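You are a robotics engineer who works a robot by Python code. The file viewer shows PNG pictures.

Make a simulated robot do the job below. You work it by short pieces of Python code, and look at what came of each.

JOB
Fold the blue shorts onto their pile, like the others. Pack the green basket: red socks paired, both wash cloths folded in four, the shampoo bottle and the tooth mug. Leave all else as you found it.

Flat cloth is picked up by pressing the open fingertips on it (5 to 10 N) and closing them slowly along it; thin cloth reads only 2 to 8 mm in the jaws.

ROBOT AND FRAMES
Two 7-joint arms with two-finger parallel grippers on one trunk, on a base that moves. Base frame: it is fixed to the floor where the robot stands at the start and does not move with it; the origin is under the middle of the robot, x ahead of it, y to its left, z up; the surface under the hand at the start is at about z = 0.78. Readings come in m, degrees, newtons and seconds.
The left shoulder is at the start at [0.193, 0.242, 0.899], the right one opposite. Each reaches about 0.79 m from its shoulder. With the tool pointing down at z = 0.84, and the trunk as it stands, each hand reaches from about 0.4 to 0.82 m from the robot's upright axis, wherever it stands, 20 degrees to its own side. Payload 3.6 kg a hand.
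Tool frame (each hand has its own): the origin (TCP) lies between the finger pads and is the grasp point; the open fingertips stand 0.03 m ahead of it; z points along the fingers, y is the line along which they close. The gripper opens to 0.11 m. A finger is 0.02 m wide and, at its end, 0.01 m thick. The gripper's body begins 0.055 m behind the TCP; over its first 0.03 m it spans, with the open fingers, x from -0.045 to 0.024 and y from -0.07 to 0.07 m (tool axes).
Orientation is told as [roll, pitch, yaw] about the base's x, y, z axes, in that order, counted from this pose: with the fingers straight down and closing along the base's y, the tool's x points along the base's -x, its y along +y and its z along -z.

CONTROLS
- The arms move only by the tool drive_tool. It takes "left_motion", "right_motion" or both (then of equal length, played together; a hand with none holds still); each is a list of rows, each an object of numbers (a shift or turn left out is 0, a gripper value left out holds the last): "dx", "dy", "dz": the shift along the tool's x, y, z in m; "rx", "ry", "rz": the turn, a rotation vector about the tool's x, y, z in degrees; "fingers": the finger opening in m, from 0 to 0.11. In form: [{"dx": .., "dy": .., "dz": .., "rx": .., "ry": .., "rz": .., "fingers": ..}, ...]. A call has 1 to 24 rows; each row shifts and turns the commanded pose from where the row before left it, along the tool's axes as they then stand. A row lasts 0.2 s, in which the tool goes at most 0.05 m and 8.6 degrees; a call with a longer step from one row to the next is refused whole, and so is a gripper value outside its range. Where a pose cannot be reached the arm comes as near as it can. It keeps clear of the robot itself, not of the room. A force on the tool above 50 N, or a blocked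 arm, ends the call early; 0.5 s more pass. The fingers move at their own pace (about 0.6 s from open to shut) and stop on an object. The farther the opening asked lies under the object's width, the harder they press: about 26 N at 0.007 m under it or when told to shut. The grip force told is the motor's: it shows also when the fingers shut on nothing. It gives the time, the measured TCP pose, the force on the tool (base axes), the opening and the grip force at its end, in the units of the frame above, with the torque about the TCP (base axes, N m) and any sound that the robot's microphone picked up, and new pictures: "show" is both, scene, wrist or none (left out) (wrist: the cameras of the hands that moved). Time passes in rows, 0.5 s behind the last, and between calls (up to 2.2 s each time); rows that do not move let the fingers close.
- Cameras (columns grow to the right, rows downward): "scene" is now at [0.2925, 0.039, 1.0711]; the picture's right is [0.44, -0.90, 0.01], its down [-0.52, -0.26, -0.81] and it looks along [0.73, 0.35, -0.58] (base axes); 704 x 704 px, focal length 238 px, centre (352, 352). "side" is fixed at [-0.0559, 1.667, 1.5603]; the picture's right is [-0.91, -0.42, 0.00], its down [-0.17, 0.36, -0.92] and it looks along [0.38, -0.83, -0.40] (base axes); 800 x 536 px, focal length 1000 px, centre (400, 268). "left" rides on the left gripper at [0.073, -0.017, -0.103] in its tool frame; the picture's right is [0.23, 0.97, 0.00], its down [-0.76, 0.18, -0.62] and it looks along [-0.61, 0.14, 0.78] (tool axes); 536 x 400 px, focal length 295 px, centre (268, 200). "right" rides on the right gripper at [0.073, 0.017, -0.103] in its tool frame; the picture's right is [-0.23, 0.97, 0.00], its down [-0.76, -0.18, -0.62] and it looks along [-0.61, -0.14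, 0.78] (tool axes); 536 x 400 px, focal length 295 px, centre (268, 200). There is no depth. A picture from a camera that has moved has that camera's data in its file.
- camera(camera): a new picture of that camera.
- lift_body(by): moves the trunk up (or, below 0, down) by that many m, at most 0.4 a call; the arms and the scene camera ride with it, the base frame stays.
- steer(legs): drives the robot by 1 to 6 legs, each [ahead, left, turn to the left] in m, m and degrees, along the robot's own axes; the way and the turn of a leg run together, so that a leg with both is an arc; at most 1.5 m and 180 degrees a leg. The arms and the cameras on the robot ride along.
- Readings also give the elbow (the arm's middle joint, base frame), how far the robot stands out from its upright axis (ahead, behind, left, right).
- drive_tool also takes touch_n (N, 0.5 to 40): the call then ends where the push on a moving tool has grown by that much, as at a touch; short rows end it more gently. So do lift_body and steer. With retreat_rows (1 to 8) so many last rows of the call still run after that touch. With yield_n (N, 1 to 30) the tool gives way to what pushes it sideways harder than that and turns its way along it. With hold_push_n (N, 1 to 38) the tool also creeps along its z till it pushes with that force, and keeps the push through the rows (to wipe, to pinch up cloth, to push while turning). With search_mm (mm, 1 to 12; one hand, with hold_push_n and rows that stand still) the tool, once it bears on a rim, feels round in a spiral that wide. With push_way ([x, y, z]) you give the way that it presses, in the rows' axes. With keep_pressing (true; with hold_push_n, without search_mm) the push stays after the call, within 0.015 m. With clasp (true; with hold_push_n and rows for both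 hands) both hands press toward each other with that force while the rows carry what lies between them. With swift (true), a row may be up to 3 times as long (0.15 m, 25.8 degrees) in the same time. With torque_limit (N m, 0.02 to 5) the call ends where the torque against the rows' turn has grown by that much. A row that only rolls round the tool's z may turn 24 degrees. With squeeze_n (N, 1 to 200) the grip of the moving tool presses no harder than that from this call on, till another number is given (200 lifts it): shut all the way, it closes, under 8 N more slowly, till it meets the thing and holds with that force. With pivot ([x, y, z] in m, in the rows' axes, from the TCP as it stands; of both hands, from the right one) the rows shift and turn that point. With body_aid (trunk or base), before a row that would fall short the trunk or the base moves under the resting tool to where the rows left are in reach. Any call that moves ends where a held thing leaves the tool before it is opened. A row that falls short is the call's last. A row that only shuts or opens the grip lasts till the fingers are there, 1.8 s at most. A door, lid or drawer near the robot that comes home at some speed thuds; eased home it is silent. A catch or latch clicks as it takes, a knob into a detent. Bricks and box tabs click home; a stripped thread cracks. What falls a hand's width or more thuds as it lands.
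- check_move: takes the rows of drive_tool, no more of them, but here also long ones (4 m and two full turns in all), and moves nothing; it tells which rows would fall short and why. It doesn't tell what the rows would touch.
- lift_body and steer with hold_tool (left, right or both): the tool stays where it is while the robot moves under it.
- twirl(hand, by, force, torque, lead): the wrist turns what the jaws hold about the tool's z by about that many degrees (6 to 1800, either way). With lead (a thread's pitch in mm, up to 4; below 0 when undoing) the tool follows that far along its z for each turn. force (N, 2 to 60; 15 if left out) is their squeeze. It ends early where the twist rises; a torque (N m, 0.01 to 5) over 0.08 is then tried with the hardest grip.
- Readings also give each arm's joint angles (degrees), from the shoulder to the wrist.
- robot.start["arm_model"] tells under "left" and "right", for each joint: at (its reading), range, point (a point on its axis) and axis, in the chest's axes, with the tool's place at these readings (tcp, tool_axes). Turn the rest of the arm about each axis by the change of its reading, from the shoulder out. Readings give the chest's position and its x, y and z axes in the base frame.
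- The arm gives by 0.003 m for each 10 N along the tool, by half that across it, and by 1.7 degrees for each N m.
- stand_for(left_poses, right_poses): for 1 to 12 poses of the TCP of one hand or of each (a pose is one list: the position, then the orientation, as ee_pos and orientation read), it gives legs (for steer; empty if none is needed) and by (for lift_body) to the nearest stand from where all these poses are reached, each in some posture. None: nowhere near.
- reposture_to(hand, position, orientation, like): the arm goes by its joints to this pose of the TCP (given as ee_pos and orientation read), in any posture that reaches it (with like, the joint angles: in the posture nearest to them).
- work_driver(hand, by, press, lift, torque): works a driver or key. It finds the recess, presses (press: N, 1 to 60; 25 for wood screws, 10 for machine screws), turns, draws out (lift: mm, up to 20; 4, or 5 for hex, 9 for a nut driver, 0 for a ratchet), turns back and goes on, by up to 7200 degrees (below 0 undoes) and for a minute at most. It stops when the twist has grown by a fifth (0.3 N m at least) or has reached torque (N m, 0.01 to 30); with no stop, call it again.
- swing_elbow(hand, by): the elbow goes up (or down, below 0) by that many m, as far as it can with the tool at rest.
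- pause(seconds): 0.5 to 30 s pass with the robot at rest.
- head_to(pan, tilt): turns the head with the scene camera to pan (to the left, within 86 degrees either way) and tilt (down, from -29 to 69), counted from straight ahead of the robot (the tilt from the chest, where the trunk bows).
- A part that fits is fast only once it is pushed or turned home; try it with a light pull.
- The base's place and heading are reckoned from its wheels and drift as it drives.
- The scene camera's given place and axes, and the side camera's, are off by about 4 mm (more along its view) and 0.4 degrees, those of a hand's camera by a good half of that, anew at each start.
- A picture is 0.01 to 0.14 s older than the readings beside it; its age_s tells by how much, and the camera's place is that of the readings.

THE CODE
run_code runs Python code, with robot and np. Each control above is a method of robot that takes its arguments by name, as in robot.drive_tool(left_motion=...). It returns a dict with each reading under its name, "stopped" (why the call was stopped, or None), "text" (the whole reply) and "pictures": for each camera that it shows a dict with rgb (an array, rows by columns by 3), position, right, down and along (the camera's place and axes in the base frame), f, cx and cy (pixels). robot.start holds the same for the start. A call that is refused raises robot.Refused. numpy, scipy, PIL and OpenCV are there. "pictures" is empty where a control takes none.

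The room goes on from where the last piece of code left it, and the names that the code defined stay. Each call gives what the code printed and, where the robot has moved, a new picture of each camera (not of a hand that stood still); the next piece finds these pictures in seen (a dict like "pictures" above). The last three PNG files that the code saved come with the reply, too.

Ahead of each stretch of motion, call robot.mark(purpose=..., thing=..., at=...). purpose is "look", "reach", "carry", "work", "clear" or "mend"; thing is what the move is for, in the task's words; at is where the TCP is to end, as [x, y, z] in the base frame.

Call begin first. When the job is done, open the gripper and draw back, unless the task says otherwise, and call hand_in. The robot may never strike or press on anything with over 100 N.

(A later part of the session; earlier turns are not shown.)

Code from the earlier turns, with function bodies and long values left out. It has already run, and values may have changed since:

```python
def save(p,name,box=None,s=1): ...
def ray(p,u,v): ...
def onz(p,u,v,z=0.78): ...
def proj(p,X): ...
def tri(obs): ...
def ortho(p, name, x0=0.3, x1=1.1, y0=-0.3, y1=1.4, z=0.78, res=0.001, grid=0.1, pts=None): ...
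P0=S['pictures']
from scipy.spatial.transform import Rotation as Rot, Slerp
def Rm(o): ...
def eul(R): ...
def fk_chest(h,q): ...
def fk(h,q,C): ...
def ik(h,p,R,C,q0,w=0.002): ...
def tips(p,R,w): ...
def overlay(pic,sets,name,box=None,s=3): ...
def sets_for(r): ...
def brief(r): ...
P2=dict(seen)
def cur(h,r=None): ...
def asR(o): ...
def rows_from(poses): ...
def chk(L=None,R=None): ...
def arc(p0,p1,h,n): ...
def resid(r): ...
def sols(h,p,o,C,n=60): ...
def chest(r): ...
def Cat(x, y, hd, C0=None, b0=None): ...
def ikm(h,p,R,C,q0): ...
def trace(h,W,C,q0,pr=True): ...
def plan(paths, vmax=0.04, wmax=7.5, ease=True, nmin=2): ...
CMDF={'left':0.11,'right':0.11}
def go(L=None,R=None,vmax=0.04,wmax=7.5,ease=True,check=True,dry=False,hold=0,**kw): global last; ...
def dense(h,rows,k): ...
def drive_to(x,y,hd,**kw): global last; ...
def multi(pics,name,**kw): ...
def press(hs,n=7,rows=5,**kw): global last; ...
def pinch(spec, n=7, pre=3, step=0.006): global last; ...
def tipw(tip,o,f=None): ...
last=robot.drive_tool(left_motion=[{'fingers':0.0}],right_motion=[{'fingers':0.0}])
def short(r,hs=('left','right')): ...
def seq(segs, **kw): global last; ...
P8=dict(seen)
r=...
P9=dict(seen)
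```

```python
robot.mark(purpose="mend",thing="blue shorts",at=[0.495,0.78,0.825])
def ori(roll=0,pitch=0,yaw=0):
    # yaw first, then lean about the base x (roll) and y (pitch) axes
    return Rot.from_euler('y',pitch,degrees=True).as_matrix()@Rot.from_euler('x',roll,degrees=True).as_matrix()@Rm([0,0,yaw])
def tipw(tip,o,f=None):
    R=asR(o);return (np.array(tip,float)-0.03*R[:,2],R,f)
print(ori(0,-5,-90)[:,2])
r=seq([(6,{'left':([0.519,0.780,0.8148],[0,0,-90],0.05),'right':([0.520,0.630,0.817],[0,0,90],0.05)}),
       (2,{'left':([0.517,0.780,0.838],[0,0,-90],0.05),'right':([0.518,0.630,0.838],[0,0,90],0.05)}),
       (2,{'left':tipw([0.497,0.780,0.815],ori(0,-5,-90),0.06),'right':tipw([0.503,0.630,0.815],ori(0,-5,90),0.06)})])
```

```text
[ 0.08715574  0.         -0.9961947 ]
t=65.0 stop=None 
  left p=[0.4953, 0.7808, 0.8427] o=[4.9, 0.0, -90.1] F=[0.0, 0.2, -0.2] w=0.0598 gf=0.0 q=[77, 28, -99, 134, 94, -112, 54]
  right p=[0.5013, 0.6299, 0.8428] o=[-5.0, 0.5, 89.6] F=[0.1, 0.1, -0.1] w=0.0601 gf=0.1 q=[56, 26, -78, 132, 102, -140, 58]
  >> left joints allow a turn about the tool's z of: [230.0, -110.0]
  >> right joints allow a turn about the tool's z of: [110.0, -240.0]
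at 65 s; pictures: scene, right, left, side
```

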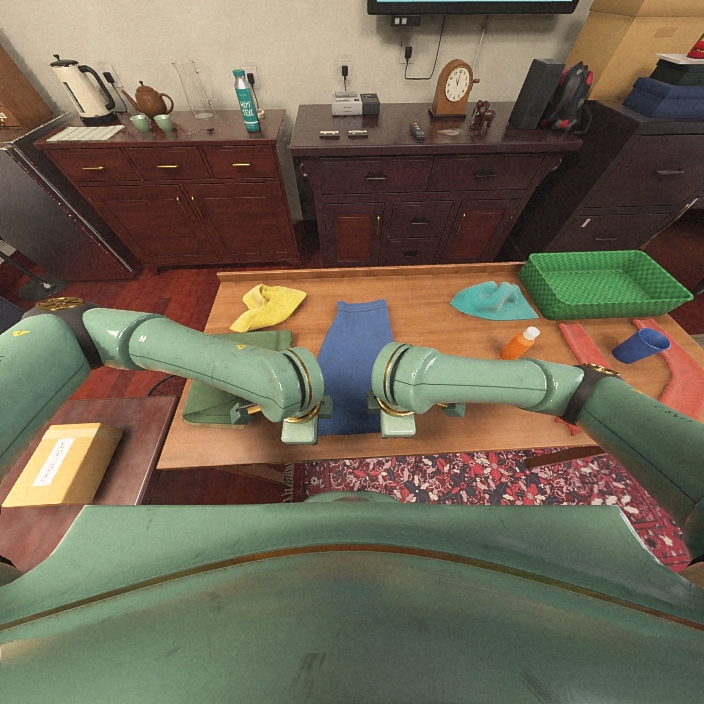

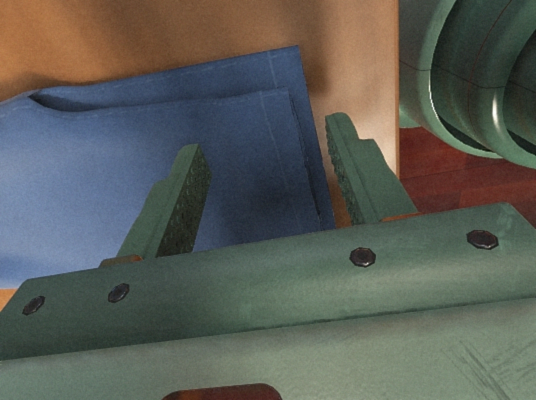

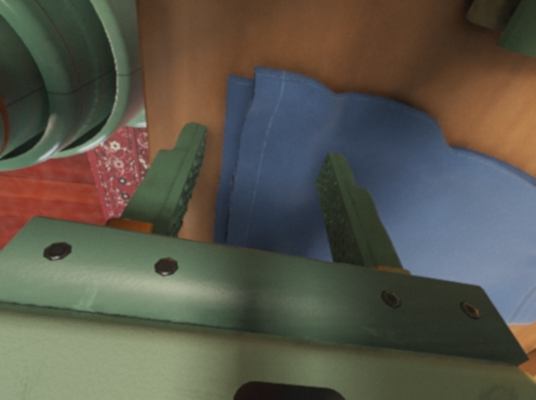

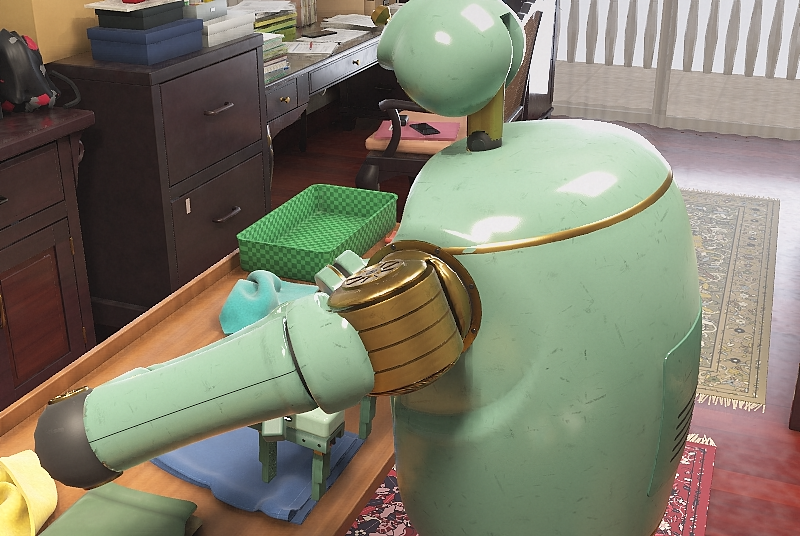

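```python
P10=dict(seen)
pts=[]
for h in('left','right'):
    p,R=cur(h);pts+=tips(p,R,last[h+'_grip_width'])
multi([P10['right'],P10['left']],'a.png',x0=0.42,x1=0.70,y0=0.55,y1=0.85,res=0.0004,grid=0.05,z=0.785,pts=pts)
```

```text
at 65 s; pictures: a.png
```

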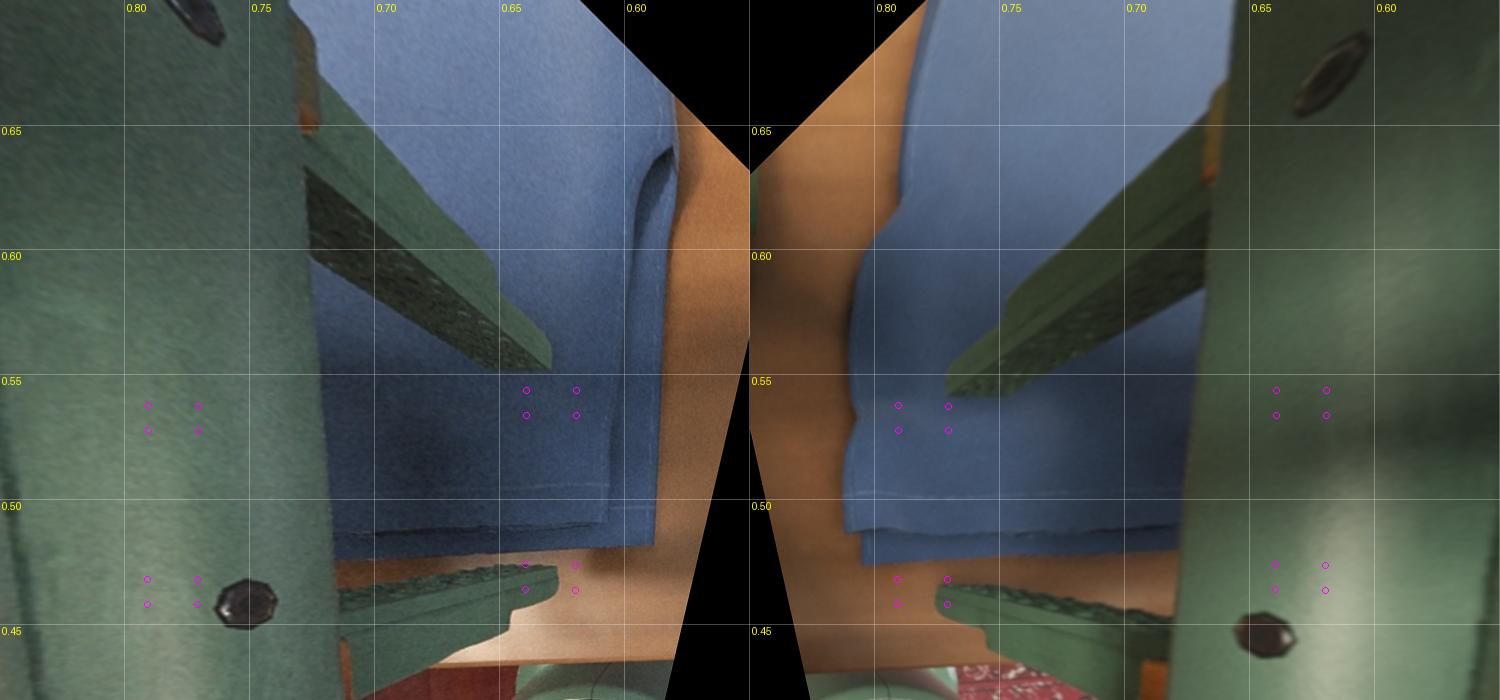

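```python
def scoop(spec,n=7,pre=4,step=0.006,d=0.0045,thmax=10,frac=1.0):
    # spec {hand: s}: s=+1 if the pushing (outer) finger moves along +tool y, else -1. The hand already leans so that this finger is lowest.
    global last
    k=max(int(np.ceil(CMDF[h]/step)) for h in spec);kw={}
    for h,s in spec.items():
        p,R=cur(h);w0=CMDF[h];u=s*R[:,1];th0=np.arcsin(u[2]);uh=u.copy();uh[2]=0;uh/=np.linalg.norm(uh)
        ax=np.cross(uh,[0,0,1.]);c0=p+0.03*R[:,2]-u*(w0/2+0.01);poses=[(p,R,None)]
        for w in np.linspace(w0,0,k+1)[1:]:
            we=max(w,0.008);th=np.clip(np.arcsin(min(1,d/(we+0.01))),th0,max(th0,np.radians(thmax)))
            Rn=Rot.from_rotvec(ax*(th-th0)).as_matrix()@R;c=c0+uh*(w0-we)*frac
            poses.append((c+s*Rn[:,1]*(we/2+0.01)-0.03*Rn[:,2],Rn,w))
        kw[h+'_motion']=[{'dz':0.0}]*pre+rows_from(poses)+[{'dz':0.0}]*2
    last=robot.drive_tool(**kw,hold_push_n=n)
    for h in spec: CMDF[h]=0.0
    short(last,list(spec));return last
robot.mark(purpose="work",thing="blue shorts",at=[0.52,0.78,0.816])
r=go(L=[tipw([0.4995,0.780,0.789],ori(0,-5,-90))],R=[tipw([0.505,0.630,0.789],ori(0,-5,90))],vmax=0.015)
if r: r=scoop({'left':1,'right':-1},pre=5)
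```

```text
t=66.0 stop=None 
  left p=[0.4965, 0.7797, 0.8187] o=[4.8, 0.1, -90.2] F=[0.0, 0.3, -0.1] w=0.0598 gf=0.0 q=[74, 28, -100, 131, 89, -110, 51]
  right p=[0.5029, 0.6301, 0.8185] o=[-4.9, 0.0, 90.2] F=[-0.1, 0.0, 0.0] w=0.0601 gf=0.0 q=[50, 26, -76, 129, 94, -137, 50]
  >> left joints allow a turn about the tool's z of: [220.0, -120.0]
  >> right joints allow a turn about the tool's z of: [120.0, -230.0]
t=74.3 stop=None 
  left p=[0.5191, 0.7792, 0.8118] o=[10.5, 0.0, -90.0] F=[-1.6, -1.7, 6.7] w=0.0076 gf=12.1 q=[73, 28, -100, 129, 83, -111, 50]
  right p=[0.5246, 0.631, 0.8138] o=[-10.4, -0.4, 90.4] F=[-1.7, 1.7, 6.7] w=0.0104 gf=24.2 q=[48, 26, -75, 128, 85, -135, 44]
  >> left_mean force: [-1.54, -1.65, 6.7]
  >> right_mean force: [-1.73, 1.74, 6.74]
  >> left joints allow a turn about the tool's z of: [220.0, -120.0]
  >> right joints allow a turn about the tool's z of: [120.0, -220.0]
at 74 s; pictures: scene, right, left, side
```

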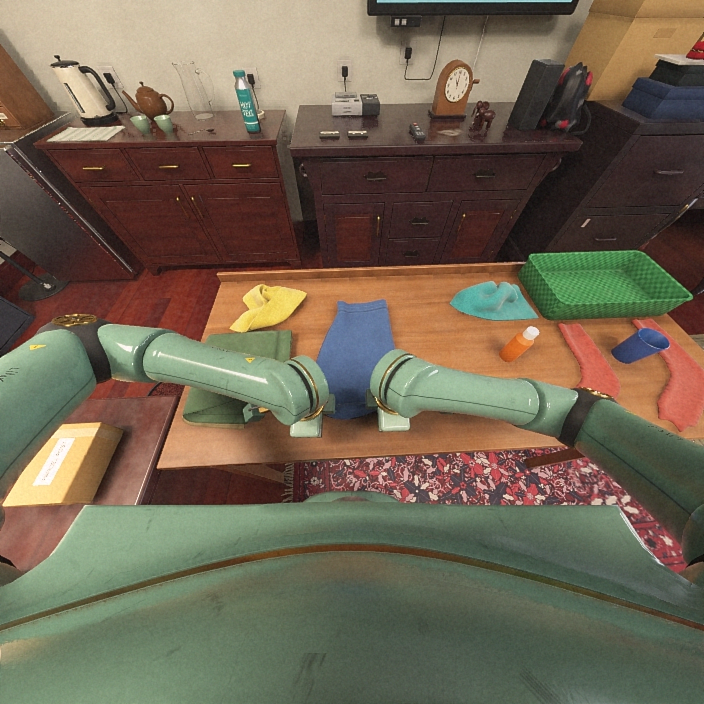

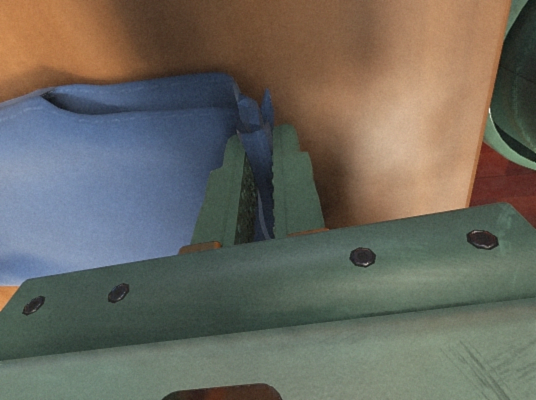

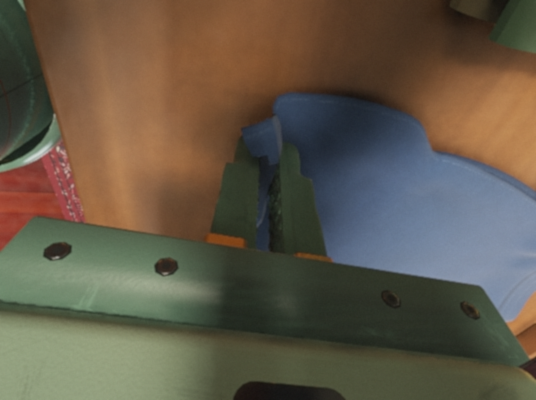

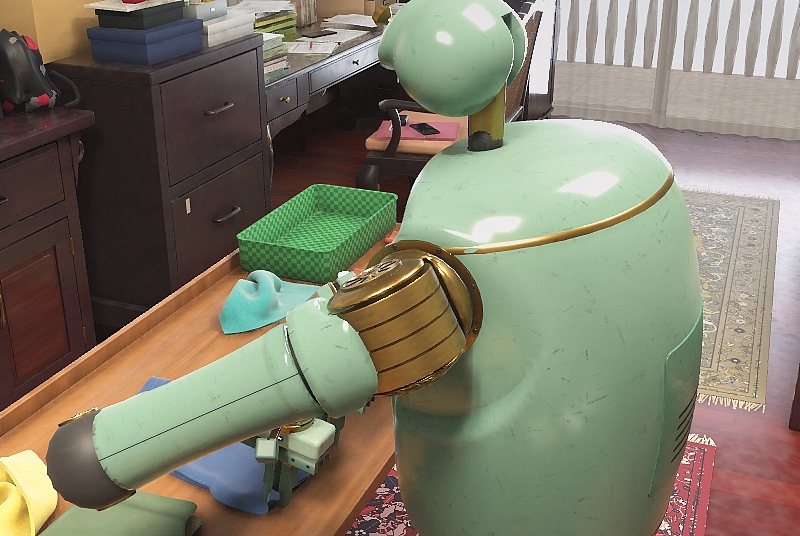

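```python
robot.mark(purpose="work",thing="blue shorts",at=[0.585,0.775,0.90])
r=go(L=[tipw([0.535,0.779,0.825],ori(0,-8,-90)),tipw([0.585,0.778,0.878],ori(0,0,-90))],R=[tipw([0.54,0.630,0.825],ori(0,-8,90)),tipw([0.59,0.629,0.878],ori(0,0,90))],vmax=0.025)
```

```text
t=76.7 stop=None 
  left p=[0.5869, 0.7788, 0.9036] o=[-0.2, -0.2, -89.8] F=[-0.4, -0.9, -0.1] w=0.0072 gf=11.2 q=[87, 29, -89, 118, 114, -110, 36]
  right p=[0.5921, 0.6286, 0.9055] o=[0.2, 0.0, 89.9] F=[-0.3, 0.9, -0.7] w=0.0104 gf=24.7 q=[69, 24, -68, 116, 120, -139, 46]
  >> left joints allow a turn about the tool's z of: [230.0, -150.0]
  >> right joints allow a turn about the tool's z of: [140.0, -230.0]
at 77 s; pictures: scene, right, left, side
```

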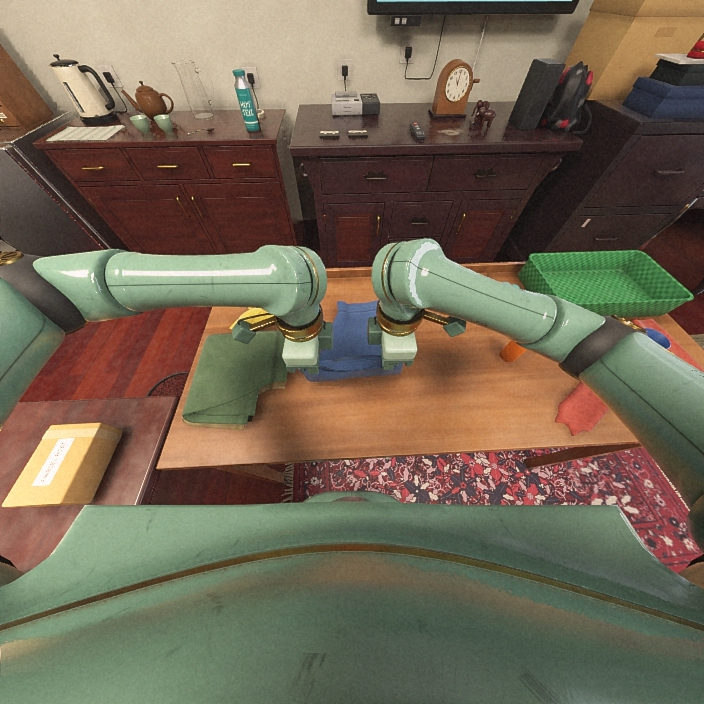

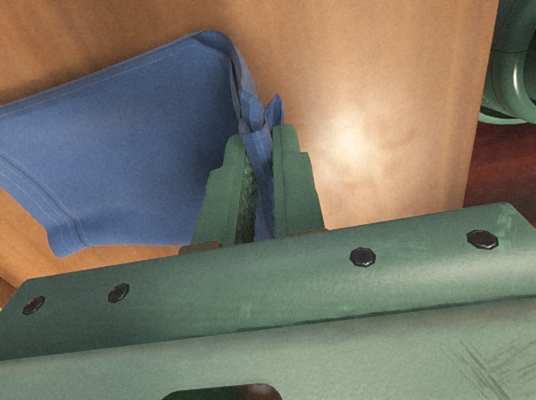

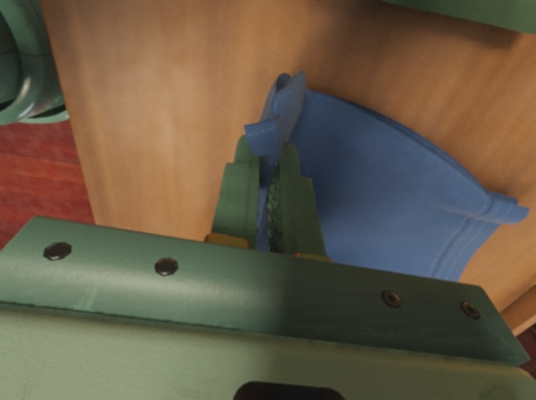

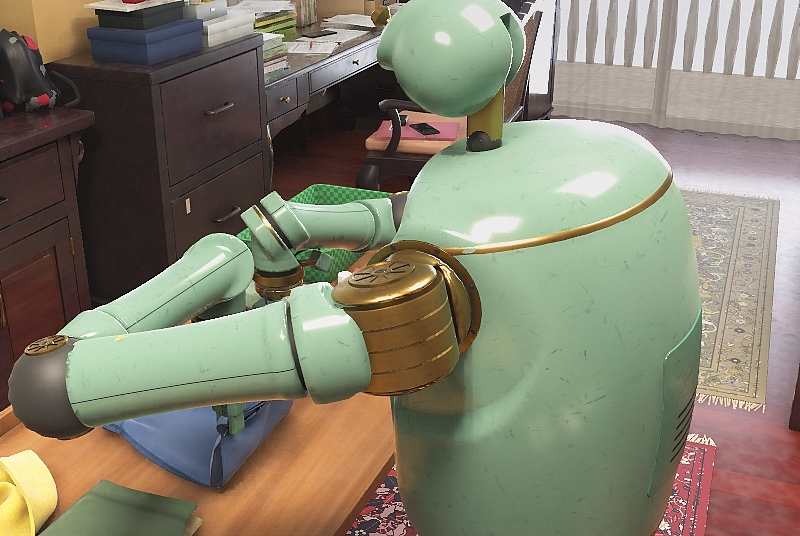

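```python
robot.mark(purpose="work",thing="blue shorts",at=[0.75,0.79,0.83])
r=go(L=[tipw([0.645,0.783,0.897],ori(0,6,-88)),tipw([0.715,0.79,0.862],ori(0,12,-87)),tipw([0.745,0.793,0.803],ori(0,15,-86))],
     R=[tipw([0.65,0.633,0.897],ori(0,6,92)),tipw([0.72,0.64,0.862],ori(0,12,93)),tipw([0.752,0.643,0.803],ori(0,15,94))],vmax=0.028)
```

```text
t=78.9 stop=None 
  left p=[0.7528, 0.793, 0.8314] o=[-15.1, 1.3, -86.3] F=[-0.6, -1.2, -0.3] w=0.0068 gf=10.5 q=[81, 9, -82, 51, 120, -115, -6]
  right p=[0.7601, 0.6421, 0.832] o=[14.9, -0.7, 93.6] F=[-0.3, 0.1, 0.1] w=0.0104 gf=24.2 q=[74, -3, -56, 40, 101, -128, -13]
  >> left joints allow a turn about the tool's z of: [170.0, -200.0]
  >> right joints allow a turn about the tool's z of: [190.0, -160.0]
at 79 s; pictures: scene, right, left, side
```

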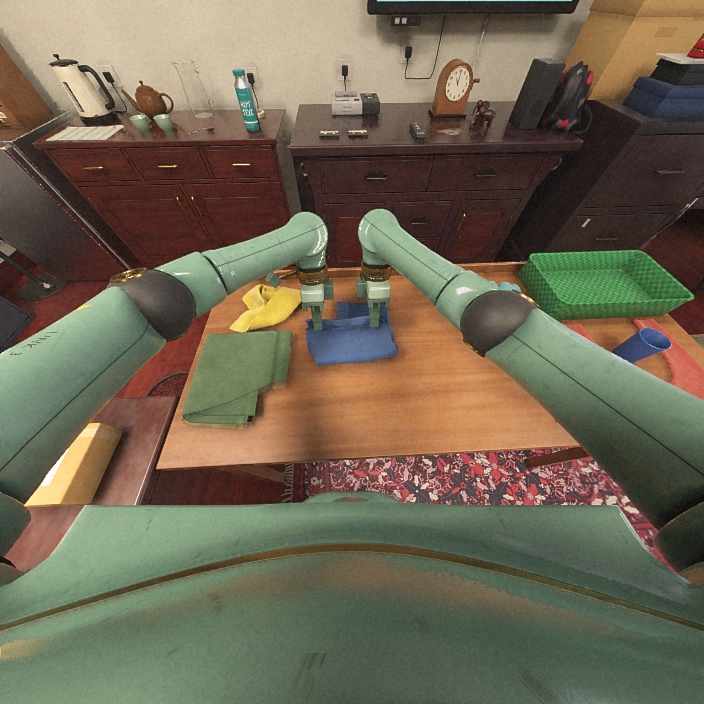

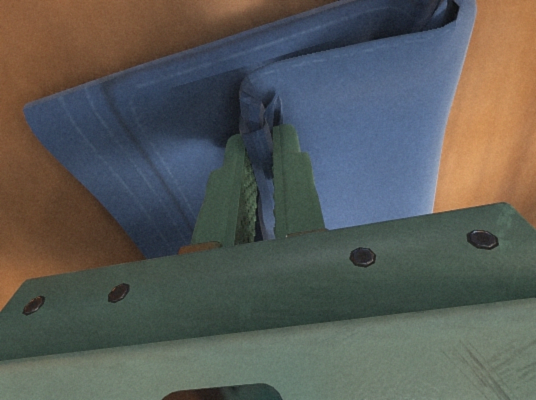

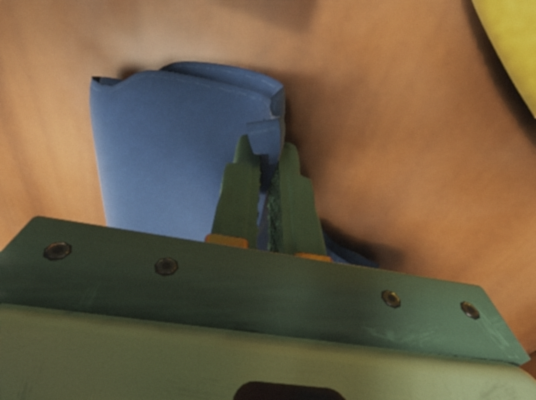

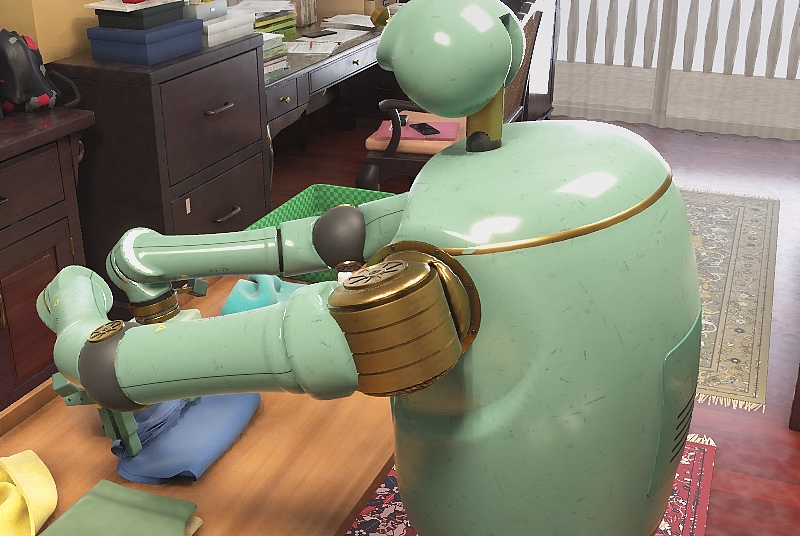

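```python
P11=dict(seen)
multi([P11['scene'],P11['right'],P11['left']],'a.png',x0=0.55,x1=0.95,y0=0.53,y1=0.88,res=0.0007,grid=0.05,z=0.795)
```

```text
at 79 s; pictures: a.png
```

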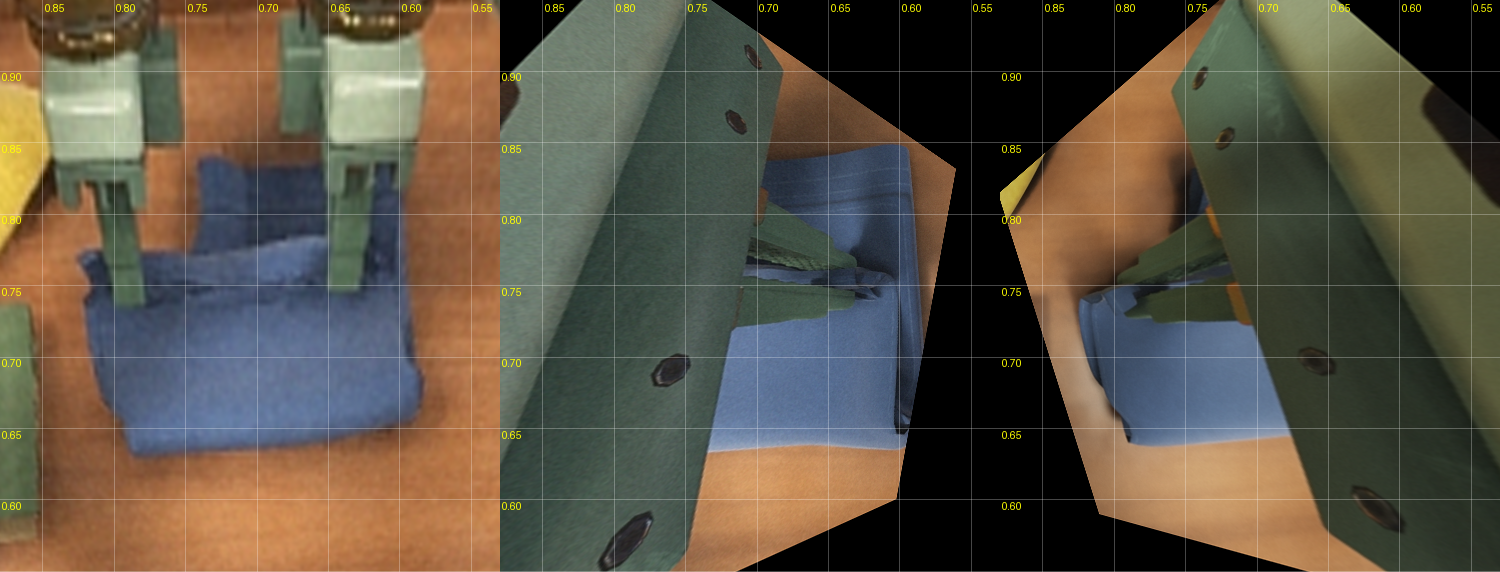

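```python
robot.mark(purpose="clear",thing="blue shorts",at=[0.80,0.79,0.87])
r=seq([(3,{'left':tipw([0.758,0.793,0.797],ori(0,5,-86),0.03),'right':tipw([0.765,0.643,0.80],ori(0,5,94),0.03)}),
       (4,{'left':tipw([0.805,0.794,0.794],ori(0,-5,-86),0.03),'right':tipw([0.81,0.644,0.798],ori(0,-5,94),0.03)}),
       (2,{'left':tipw([0.815,0.794,0.83],ori(0,-10,-86),0.03),'right':tipw([0.82,0.644,0.83],ori(0,-10,94),0.03)}),
       (2,{'left':tipw([0.76,0.785,0.875],ori(0,-10,-87),0.045),'right':tipw([0.765,0.635,0.875],ori(0,-10,93),0.045)}),
       (3,{'left':tipw([0.66,0.77,0.87],ori(0,-10,-88),0.07),'right':tipw([0.665,0.62,0.87],ori(0,-10,92),0.07)})])
```

```text
t=82.6 stop=None 
  left p=[0.6544, 0.7693, 0.9005] o=[10.2, -0.2, -88.1] F=[0.1, 0.4, 0.0] w=0.0698 gf=0.0 q=[87, 26, -88, 110, 102, -108, 31]
  right p=[0.6598, 0.6193, 0.8987] o=[-9.6, 0.5, 92.4] F=[-0.2, 0.1, 0.1] w=0.0695 gf=0.0 q=[67, 24, -65, 109, 104, -134, 28]
  >> left joints allow a turn about the tool's z of: [210.0, -140.0]
  >> right joints allow a turn about the tool's z of: [150.0, -210.0]
at 83 s; pictures: scene, right, left, side
```

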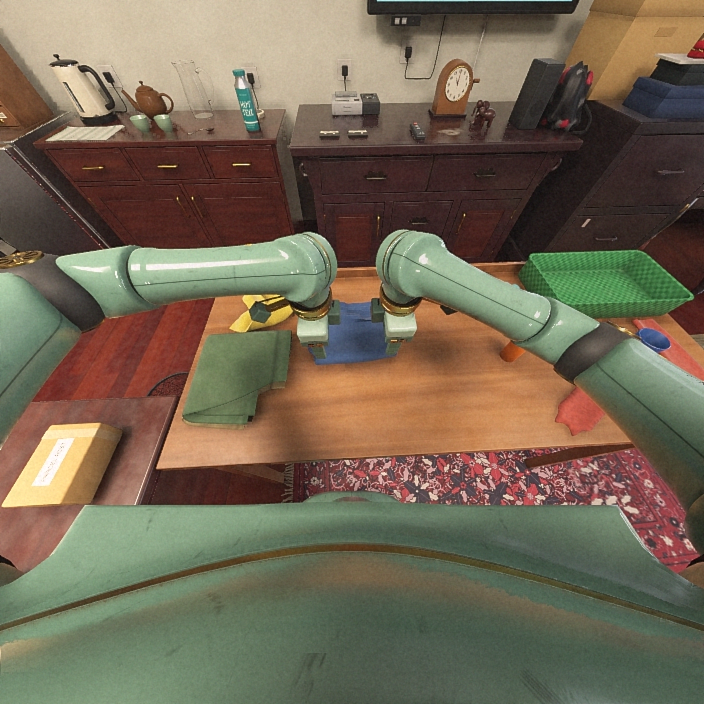

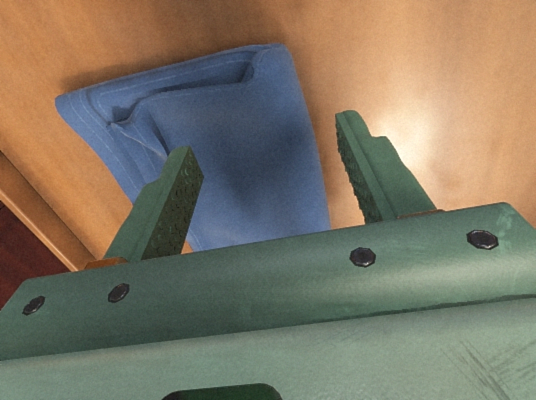

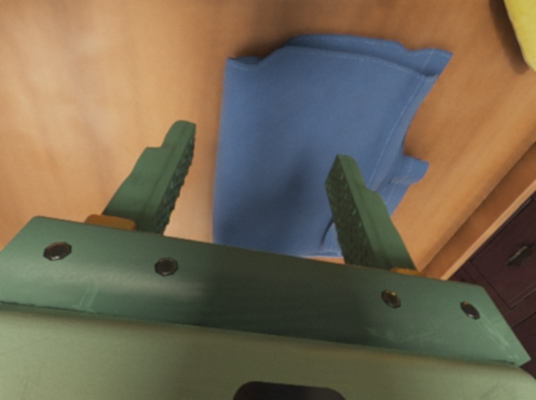

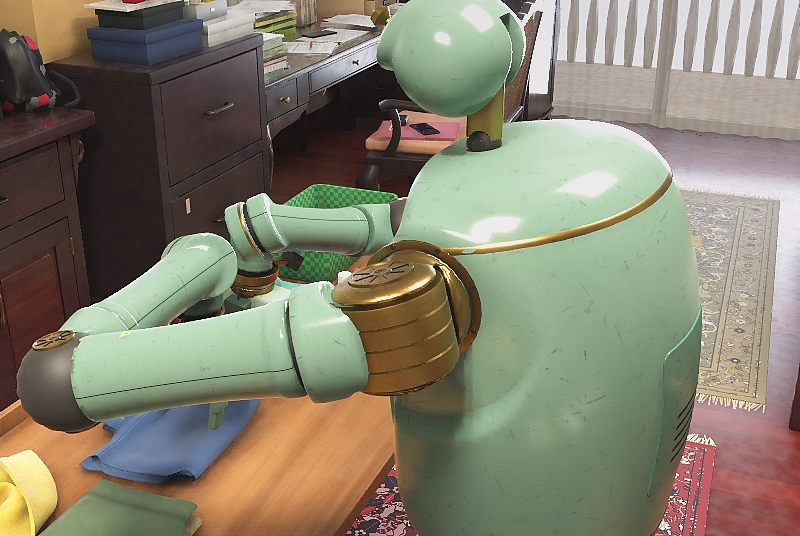

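```python
P12=dict(seen)
multi([P12['scene'],P12['right'],P12['left']],'a.png',x0=0.55,x1=0.95,y0=0.53,y1=0.88,res=0.0007,grid=0.05,z=0.795)
# pile height by triangulation of its corners
print(tri([(P2['scene'],100+745/5,270+342/5),(P0['side'],103,480),(P12['scene'],290,331)]))
print(tri([(P2['scene'],100+687/5,270+607/5),(P0['side'],197,505),(P2['left'],113,59)]))
print(tri([(P2['scene'],100+315/5,270+368/5),(P2['left'],235,149)]))
print(tri([(P2['scene'],100+137/5,270+793/5),(P2['left'],245,30)]))
ortho(P12['scene'],'b.png',x0=0.42,x1=0.95,y0=0.75,y1=1.3,res=0.0006,grid=0.05,z=0.808)
```

```text
(array([0.72909981, 0.85920421, 0.8049047 ]), [array([-0.6, -0.1]), array([0.5, 0.7]), array([ 0.5, -0.4])])
(array([0.5884586 , 0.85138881, 0.80657345]), [array([ 0.4, -2. ]), array([ 1.9, -0.6]), array([ 1.7, -1.5])])
(array([0.71191399, 1.06616703, 0.80899528]), [array([-0. ,  0.2]), array([-0.1,  0.3])])
(array([0.50411054, 1.05190966, 0.81082501]), [array([ 0. , -0.1]), array([ 0. , -0.1])])
at 83 s; pictures: a.png, b.png
```

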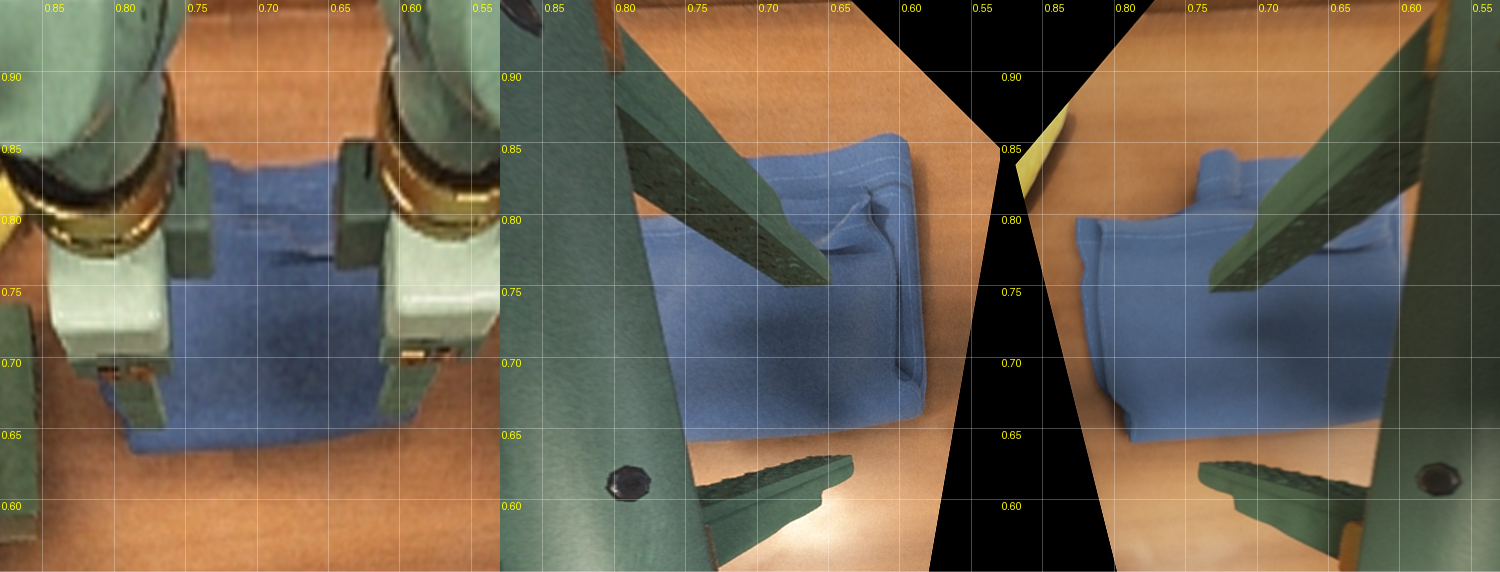

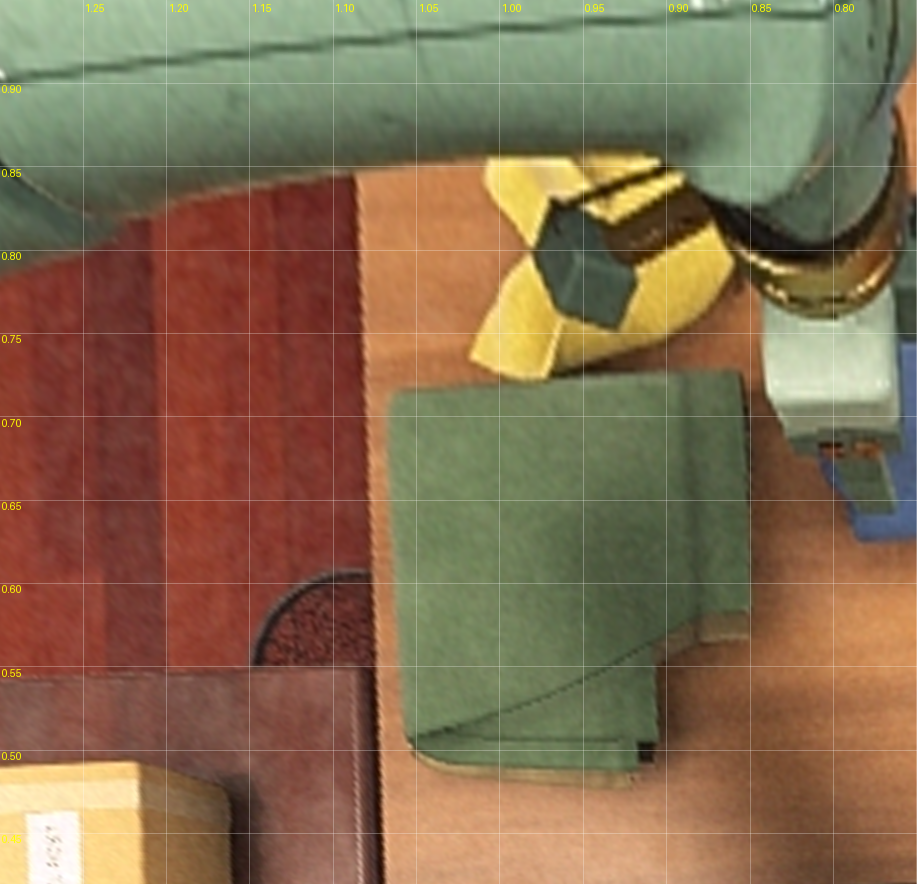

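```python
def Rz(a): return Rot.from_euler('z',a,degrees=True).as_matrix()
def rebase(W,bfrom,bto):
    # poses that stand to base bto as W stand to base bfrom
    Q=Rz(bto[2]-bfrom[2]);return [(Q@(np.array(w[0])-[bfrom[0],bfrom[1],0])+[bto[0],bto[1],0],Q@asR(w[1]))+tuple(w[2:]) for w in W]
def pair(c,ang,z,lean=0,sp=0.15,f=None):
    # ang: heading of the direction from the fold to the free ends as they lie now; lean>0: fingers point that way
    Q=Rz(ang);out=[]
    for s,yaw in ((1,-90),(-1,90)):
        out.append(tipw(np.array([c[0],c[1],z])+Q@np.array([0,s*sp/2,0]),Q@ori(0,-lean,yaw),f))
    return out
bnow=last['robot x, y, heading']
for bfin in [(0.19,0.78,28),(0.18,0.78,24)]:
    steps=[pair((0.62,0.855),93.7,0.975,0),pair((0.615,0.93),93.7,0.90,-10),pair((0.61,1.008),93.7,0.83,-15),pair((0.607,1.06),93.7,0.825,5)]
    Lw=rebase([s[0] for s in steps],bfin,bnow);Rw=rebase([s[1] for s in steps],bfin,bnow)
    a=pair((0.69,0.69),4.8,0.96);b=pair((0.65,0.63),35,0.98)
    print(bfin,[w[0].round(3) for w in Lw],[w[0].round(3) for w in Rw])
    chk(L=[a[0],b[0]]+Lw,R=[a[1],b[1]]+Rw)
```

```text
(0.19, 0.78, 28) [array([0.537, 0.592, 1.005]), array([0.571, 0.666, 0.93 ]), array([0.604, 0.739, 0.859]), array([0.622, 0.776, 0.855])] [array([0.673, 0.53 , 1.005]), array([0.707, 0.603, 0.93 ]), array([0.741, 0.676, 0.859]), array([0.758, 0.714, 0.855])]
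every row is in reach
(0.18, 0.78, 24) [array([0.553, 0.613, 1.005]), array([0.581, 0.688, 0.93 ]), array([0.61 , 0.763, 0.859]), array([0.625, 0.802, 0.855])] [array([0.693, 0.559, 1.005]), array([0.721, 0.635, 0.93 ]), array([0.75 , 0.71 , 0.859]), array([0.765, 0.749, 0.855])]
every row is in reach
at 83 s; pictures: scene, side
```

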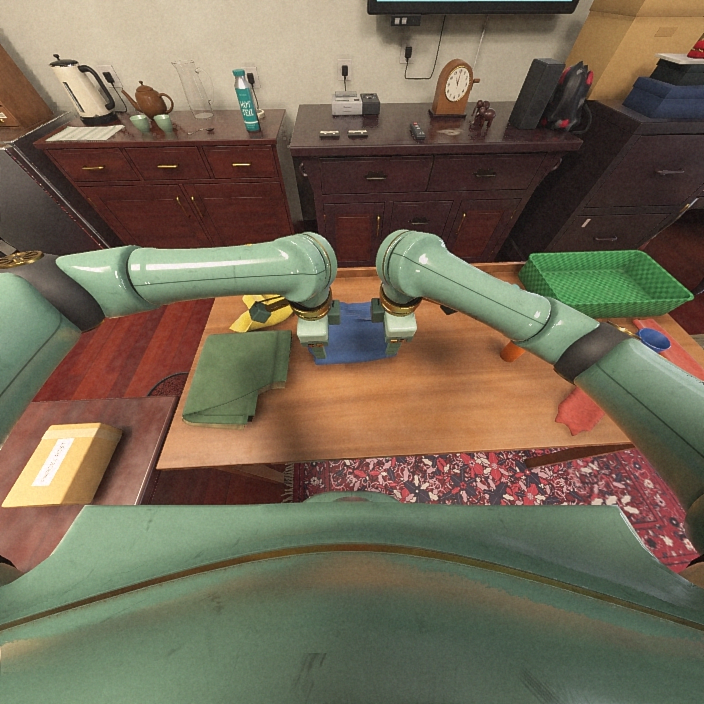

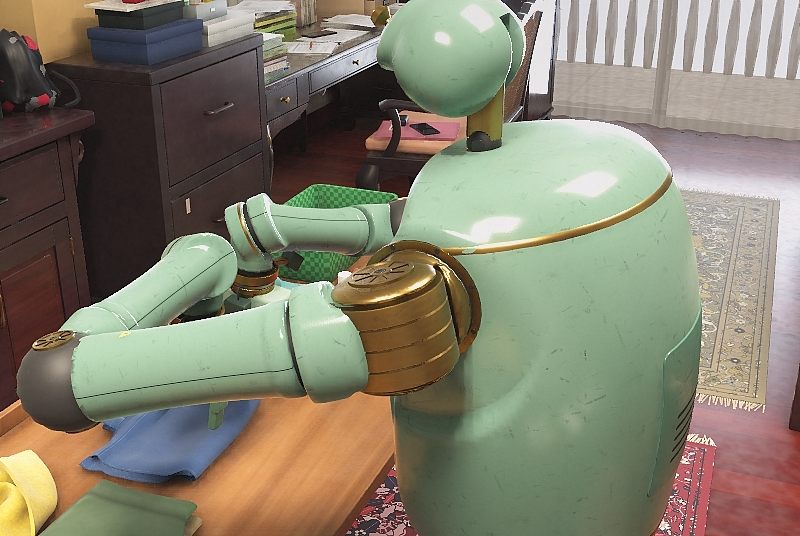

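```python
robot.mark(purpose="reach",thing="blue shorts",at=[0.66,0.765,0.818])
a=pair((0.667,0.690),4.8,0.83,8,f=0.055);b=pair((0.670,0.690),4.8,0.792,8,f=0.055)
r=go(L=[a[0],b[0]],R=[a[1],b[1]],vmax=0.025)
robot.mark(purpose="work",thing="blue shorts",at=[0.68,0.765,0.818])
if r: r=scoop({'left':1,'right':-1},pre=5,d=0.008,thmax=8)
```

```text
t=84.2 stop=None 
  left p=[0.66, 0.7644, 0.8212] o=[7.9, 0.0, -85.3] F=[0.1, 0.2, 0.0] w=0.0551 gf=0.0 q=[77, 23, -90, 100, 91, -102, 26]
  right p=[0.6723, 0.6159, 0.8223] o=[-8.0, 0.0, 94.9] F=[-0.2, -0.1, 0.4] w=0.0554 gf=0.1 q=[55, 21, -60, 100, 86, -124, 9]
  >> left joints allow a turn about the tool's z of: [200.0, -140.0]
  >> right joints allow a turn about the tool's z of: [160.0, -180.0]
t=88.1 stop=None 
  left p=[0.6829, 0.765, 0.8214] o=[8.3, -0.4, -84.9] F=[1.0, -2.2, 8.5] w=0.0130 gf=23.6 q=[77, 22, -89, 95, 91, -100, 21]
  right p=[0.6956, 0.619, 0.8192] o=[-8.2, -0.3, 94.9] F=[-3.0, 1.7, 8.0] w=0.0115 gf=25.2 q=[56, 19, -59, 94, 84, -121, 4]
  >> left_mean force: [-0.1, -2.18, 10.1]
  >> right_mean force: [-2.9, 2.1, 7.43]
  >> left joints allow a turn about the tool's z of: [190.0, -150.0]
  >> right joints allow a turn about the tool's z of: [170.0, -170.0]
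at 88 s; pictures: scene, right, left, side
```

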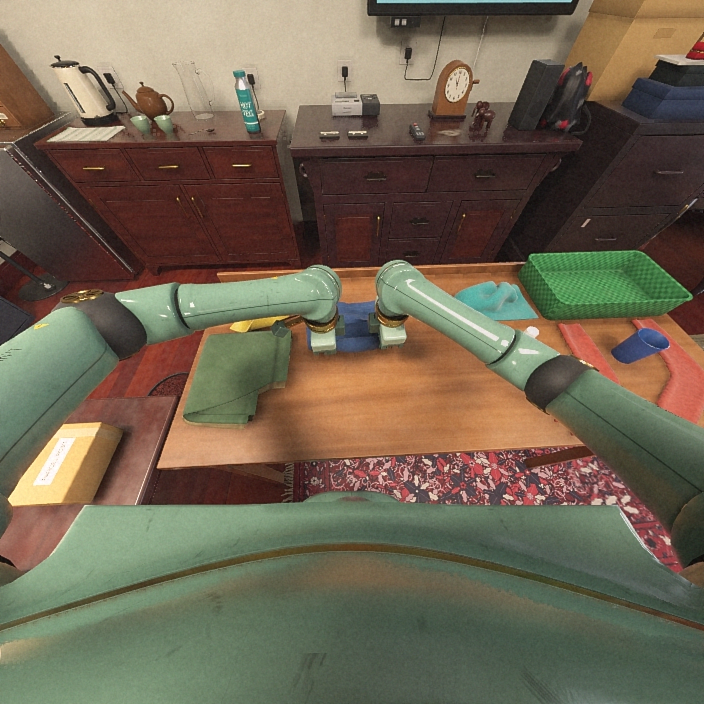

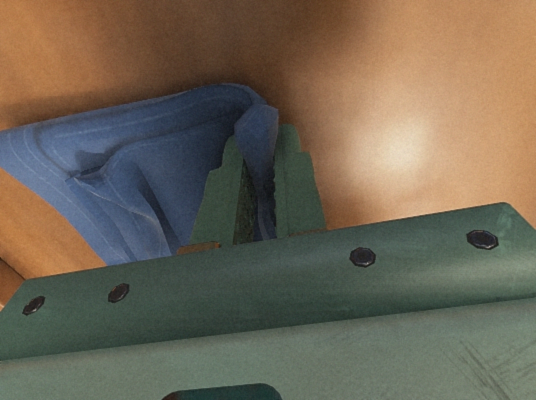

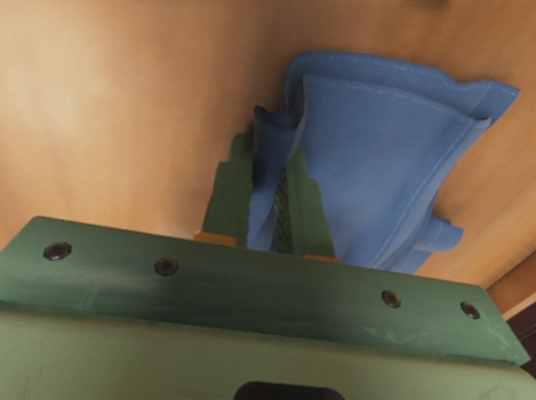

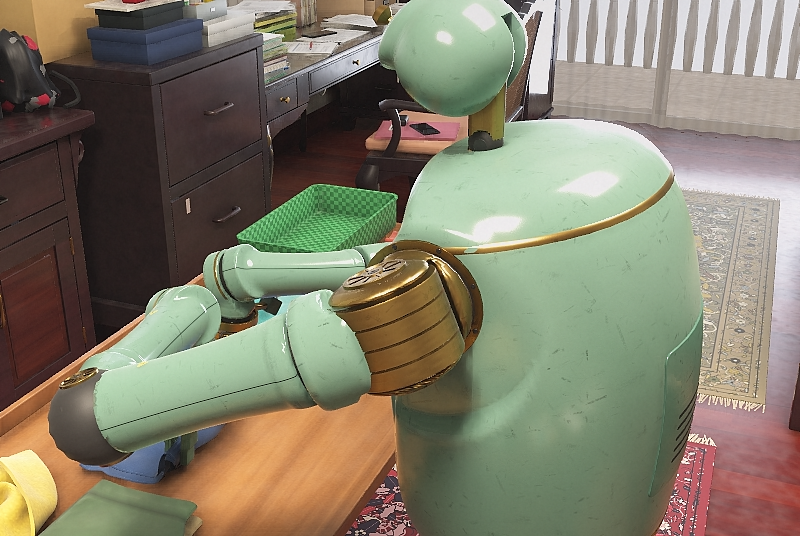

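```python
robot.mark(purpose="carry",thing="blue shorts",at=[0.68,0.755,1.0])
a=pair((0.705,0.693),5,0.86,5,sp=0.148);b=pair((0.70,0.685),12,0.97,0,sp=0.148)
r=go(L=[a[0],b[0]],R=[a[1],b[1]],vmax=0.03)
```

```text
t=90.1 stop=None 
  left p=[0.6861, 0.7571, 0.9968] o=[-0.1, 0.0, -78.5] F=[0.7, -3.2, -0.9] w=0.0126 gf=23.2 q=[102, 21, -87, 94, 130, -114, 33]
  right p=[0.7154, 0.6124, 0.9966] o=[-0.1, 0.1, 101.5] F=[-1.0, 3.3, -1.0] w=0.0101 gf=20.8 q=[86, 20, -65, 89, 130, -141, 17]
  >> left joints allow a turn about the tool's z of: [230.0, -180.0]
  >> right joints allow a turn about the tool's z of: [210.0, -200.0]
at 90 s; pictures: scene, right, left, side
```

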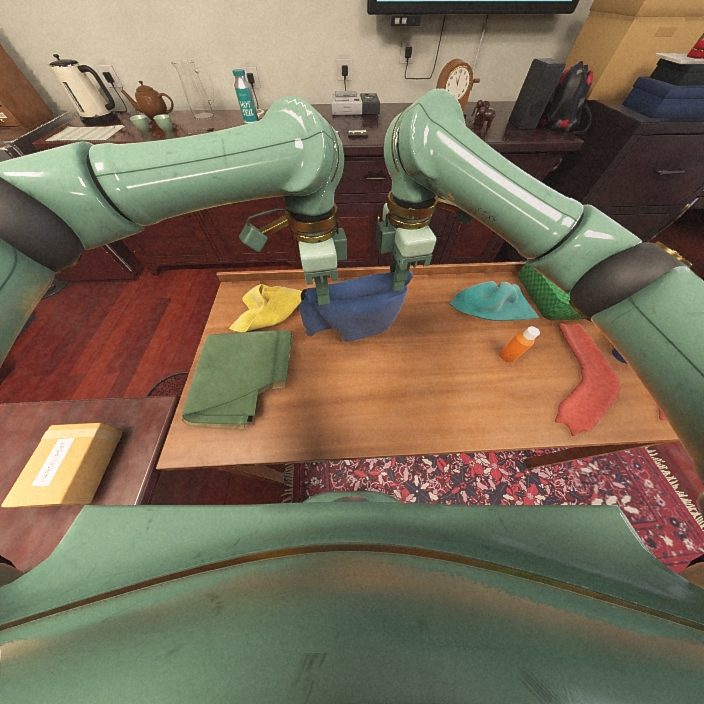

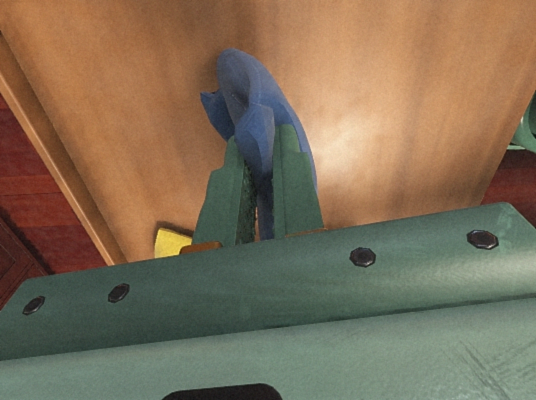

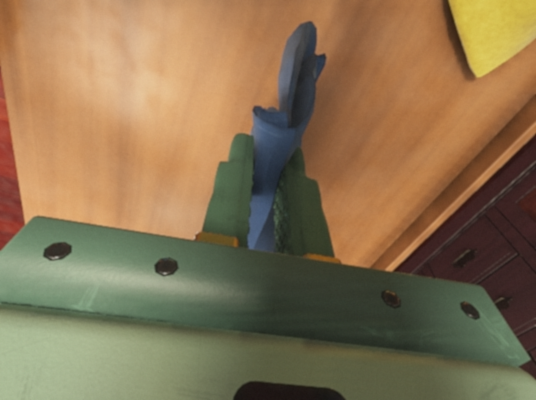

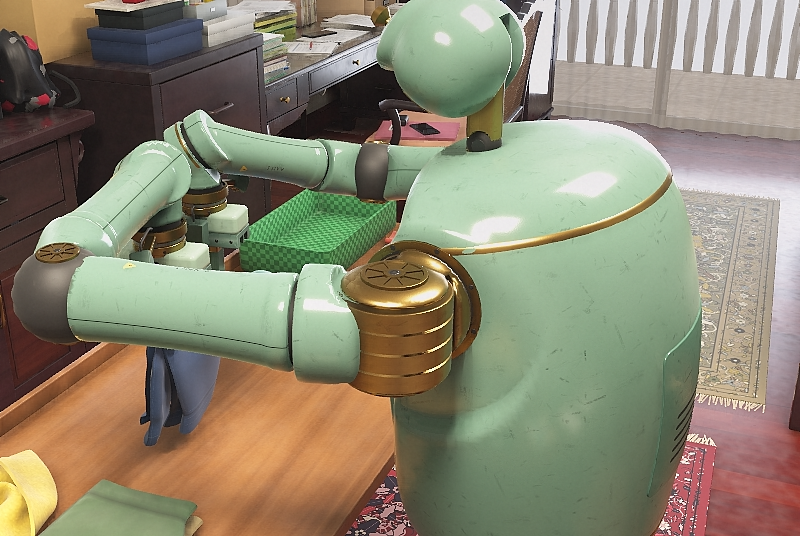

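```python
P13=dict(seen)
save(P13['scene'],'a.png',(280,255,430,355),7)
save(P13['side'],'b.png',(120,330,240,460),6)
print(tri([(P13['scene'],344,340),(P13['side'],186,434)]))
print(tri([(P13['scene'],309,335),(P13['side'],150,446)]))
```

```text
(array([0.70209939, 0.72018083, 0.80006797]), [array([-0. , -0.2]), array([0.3, 0.2])])
(array([0.69481469, 0.80397816, 0.83291971]), [array([-0. , -0.2]), array([0.3, 0.3])])
at 90 s; pictures: a.png, b.png
```

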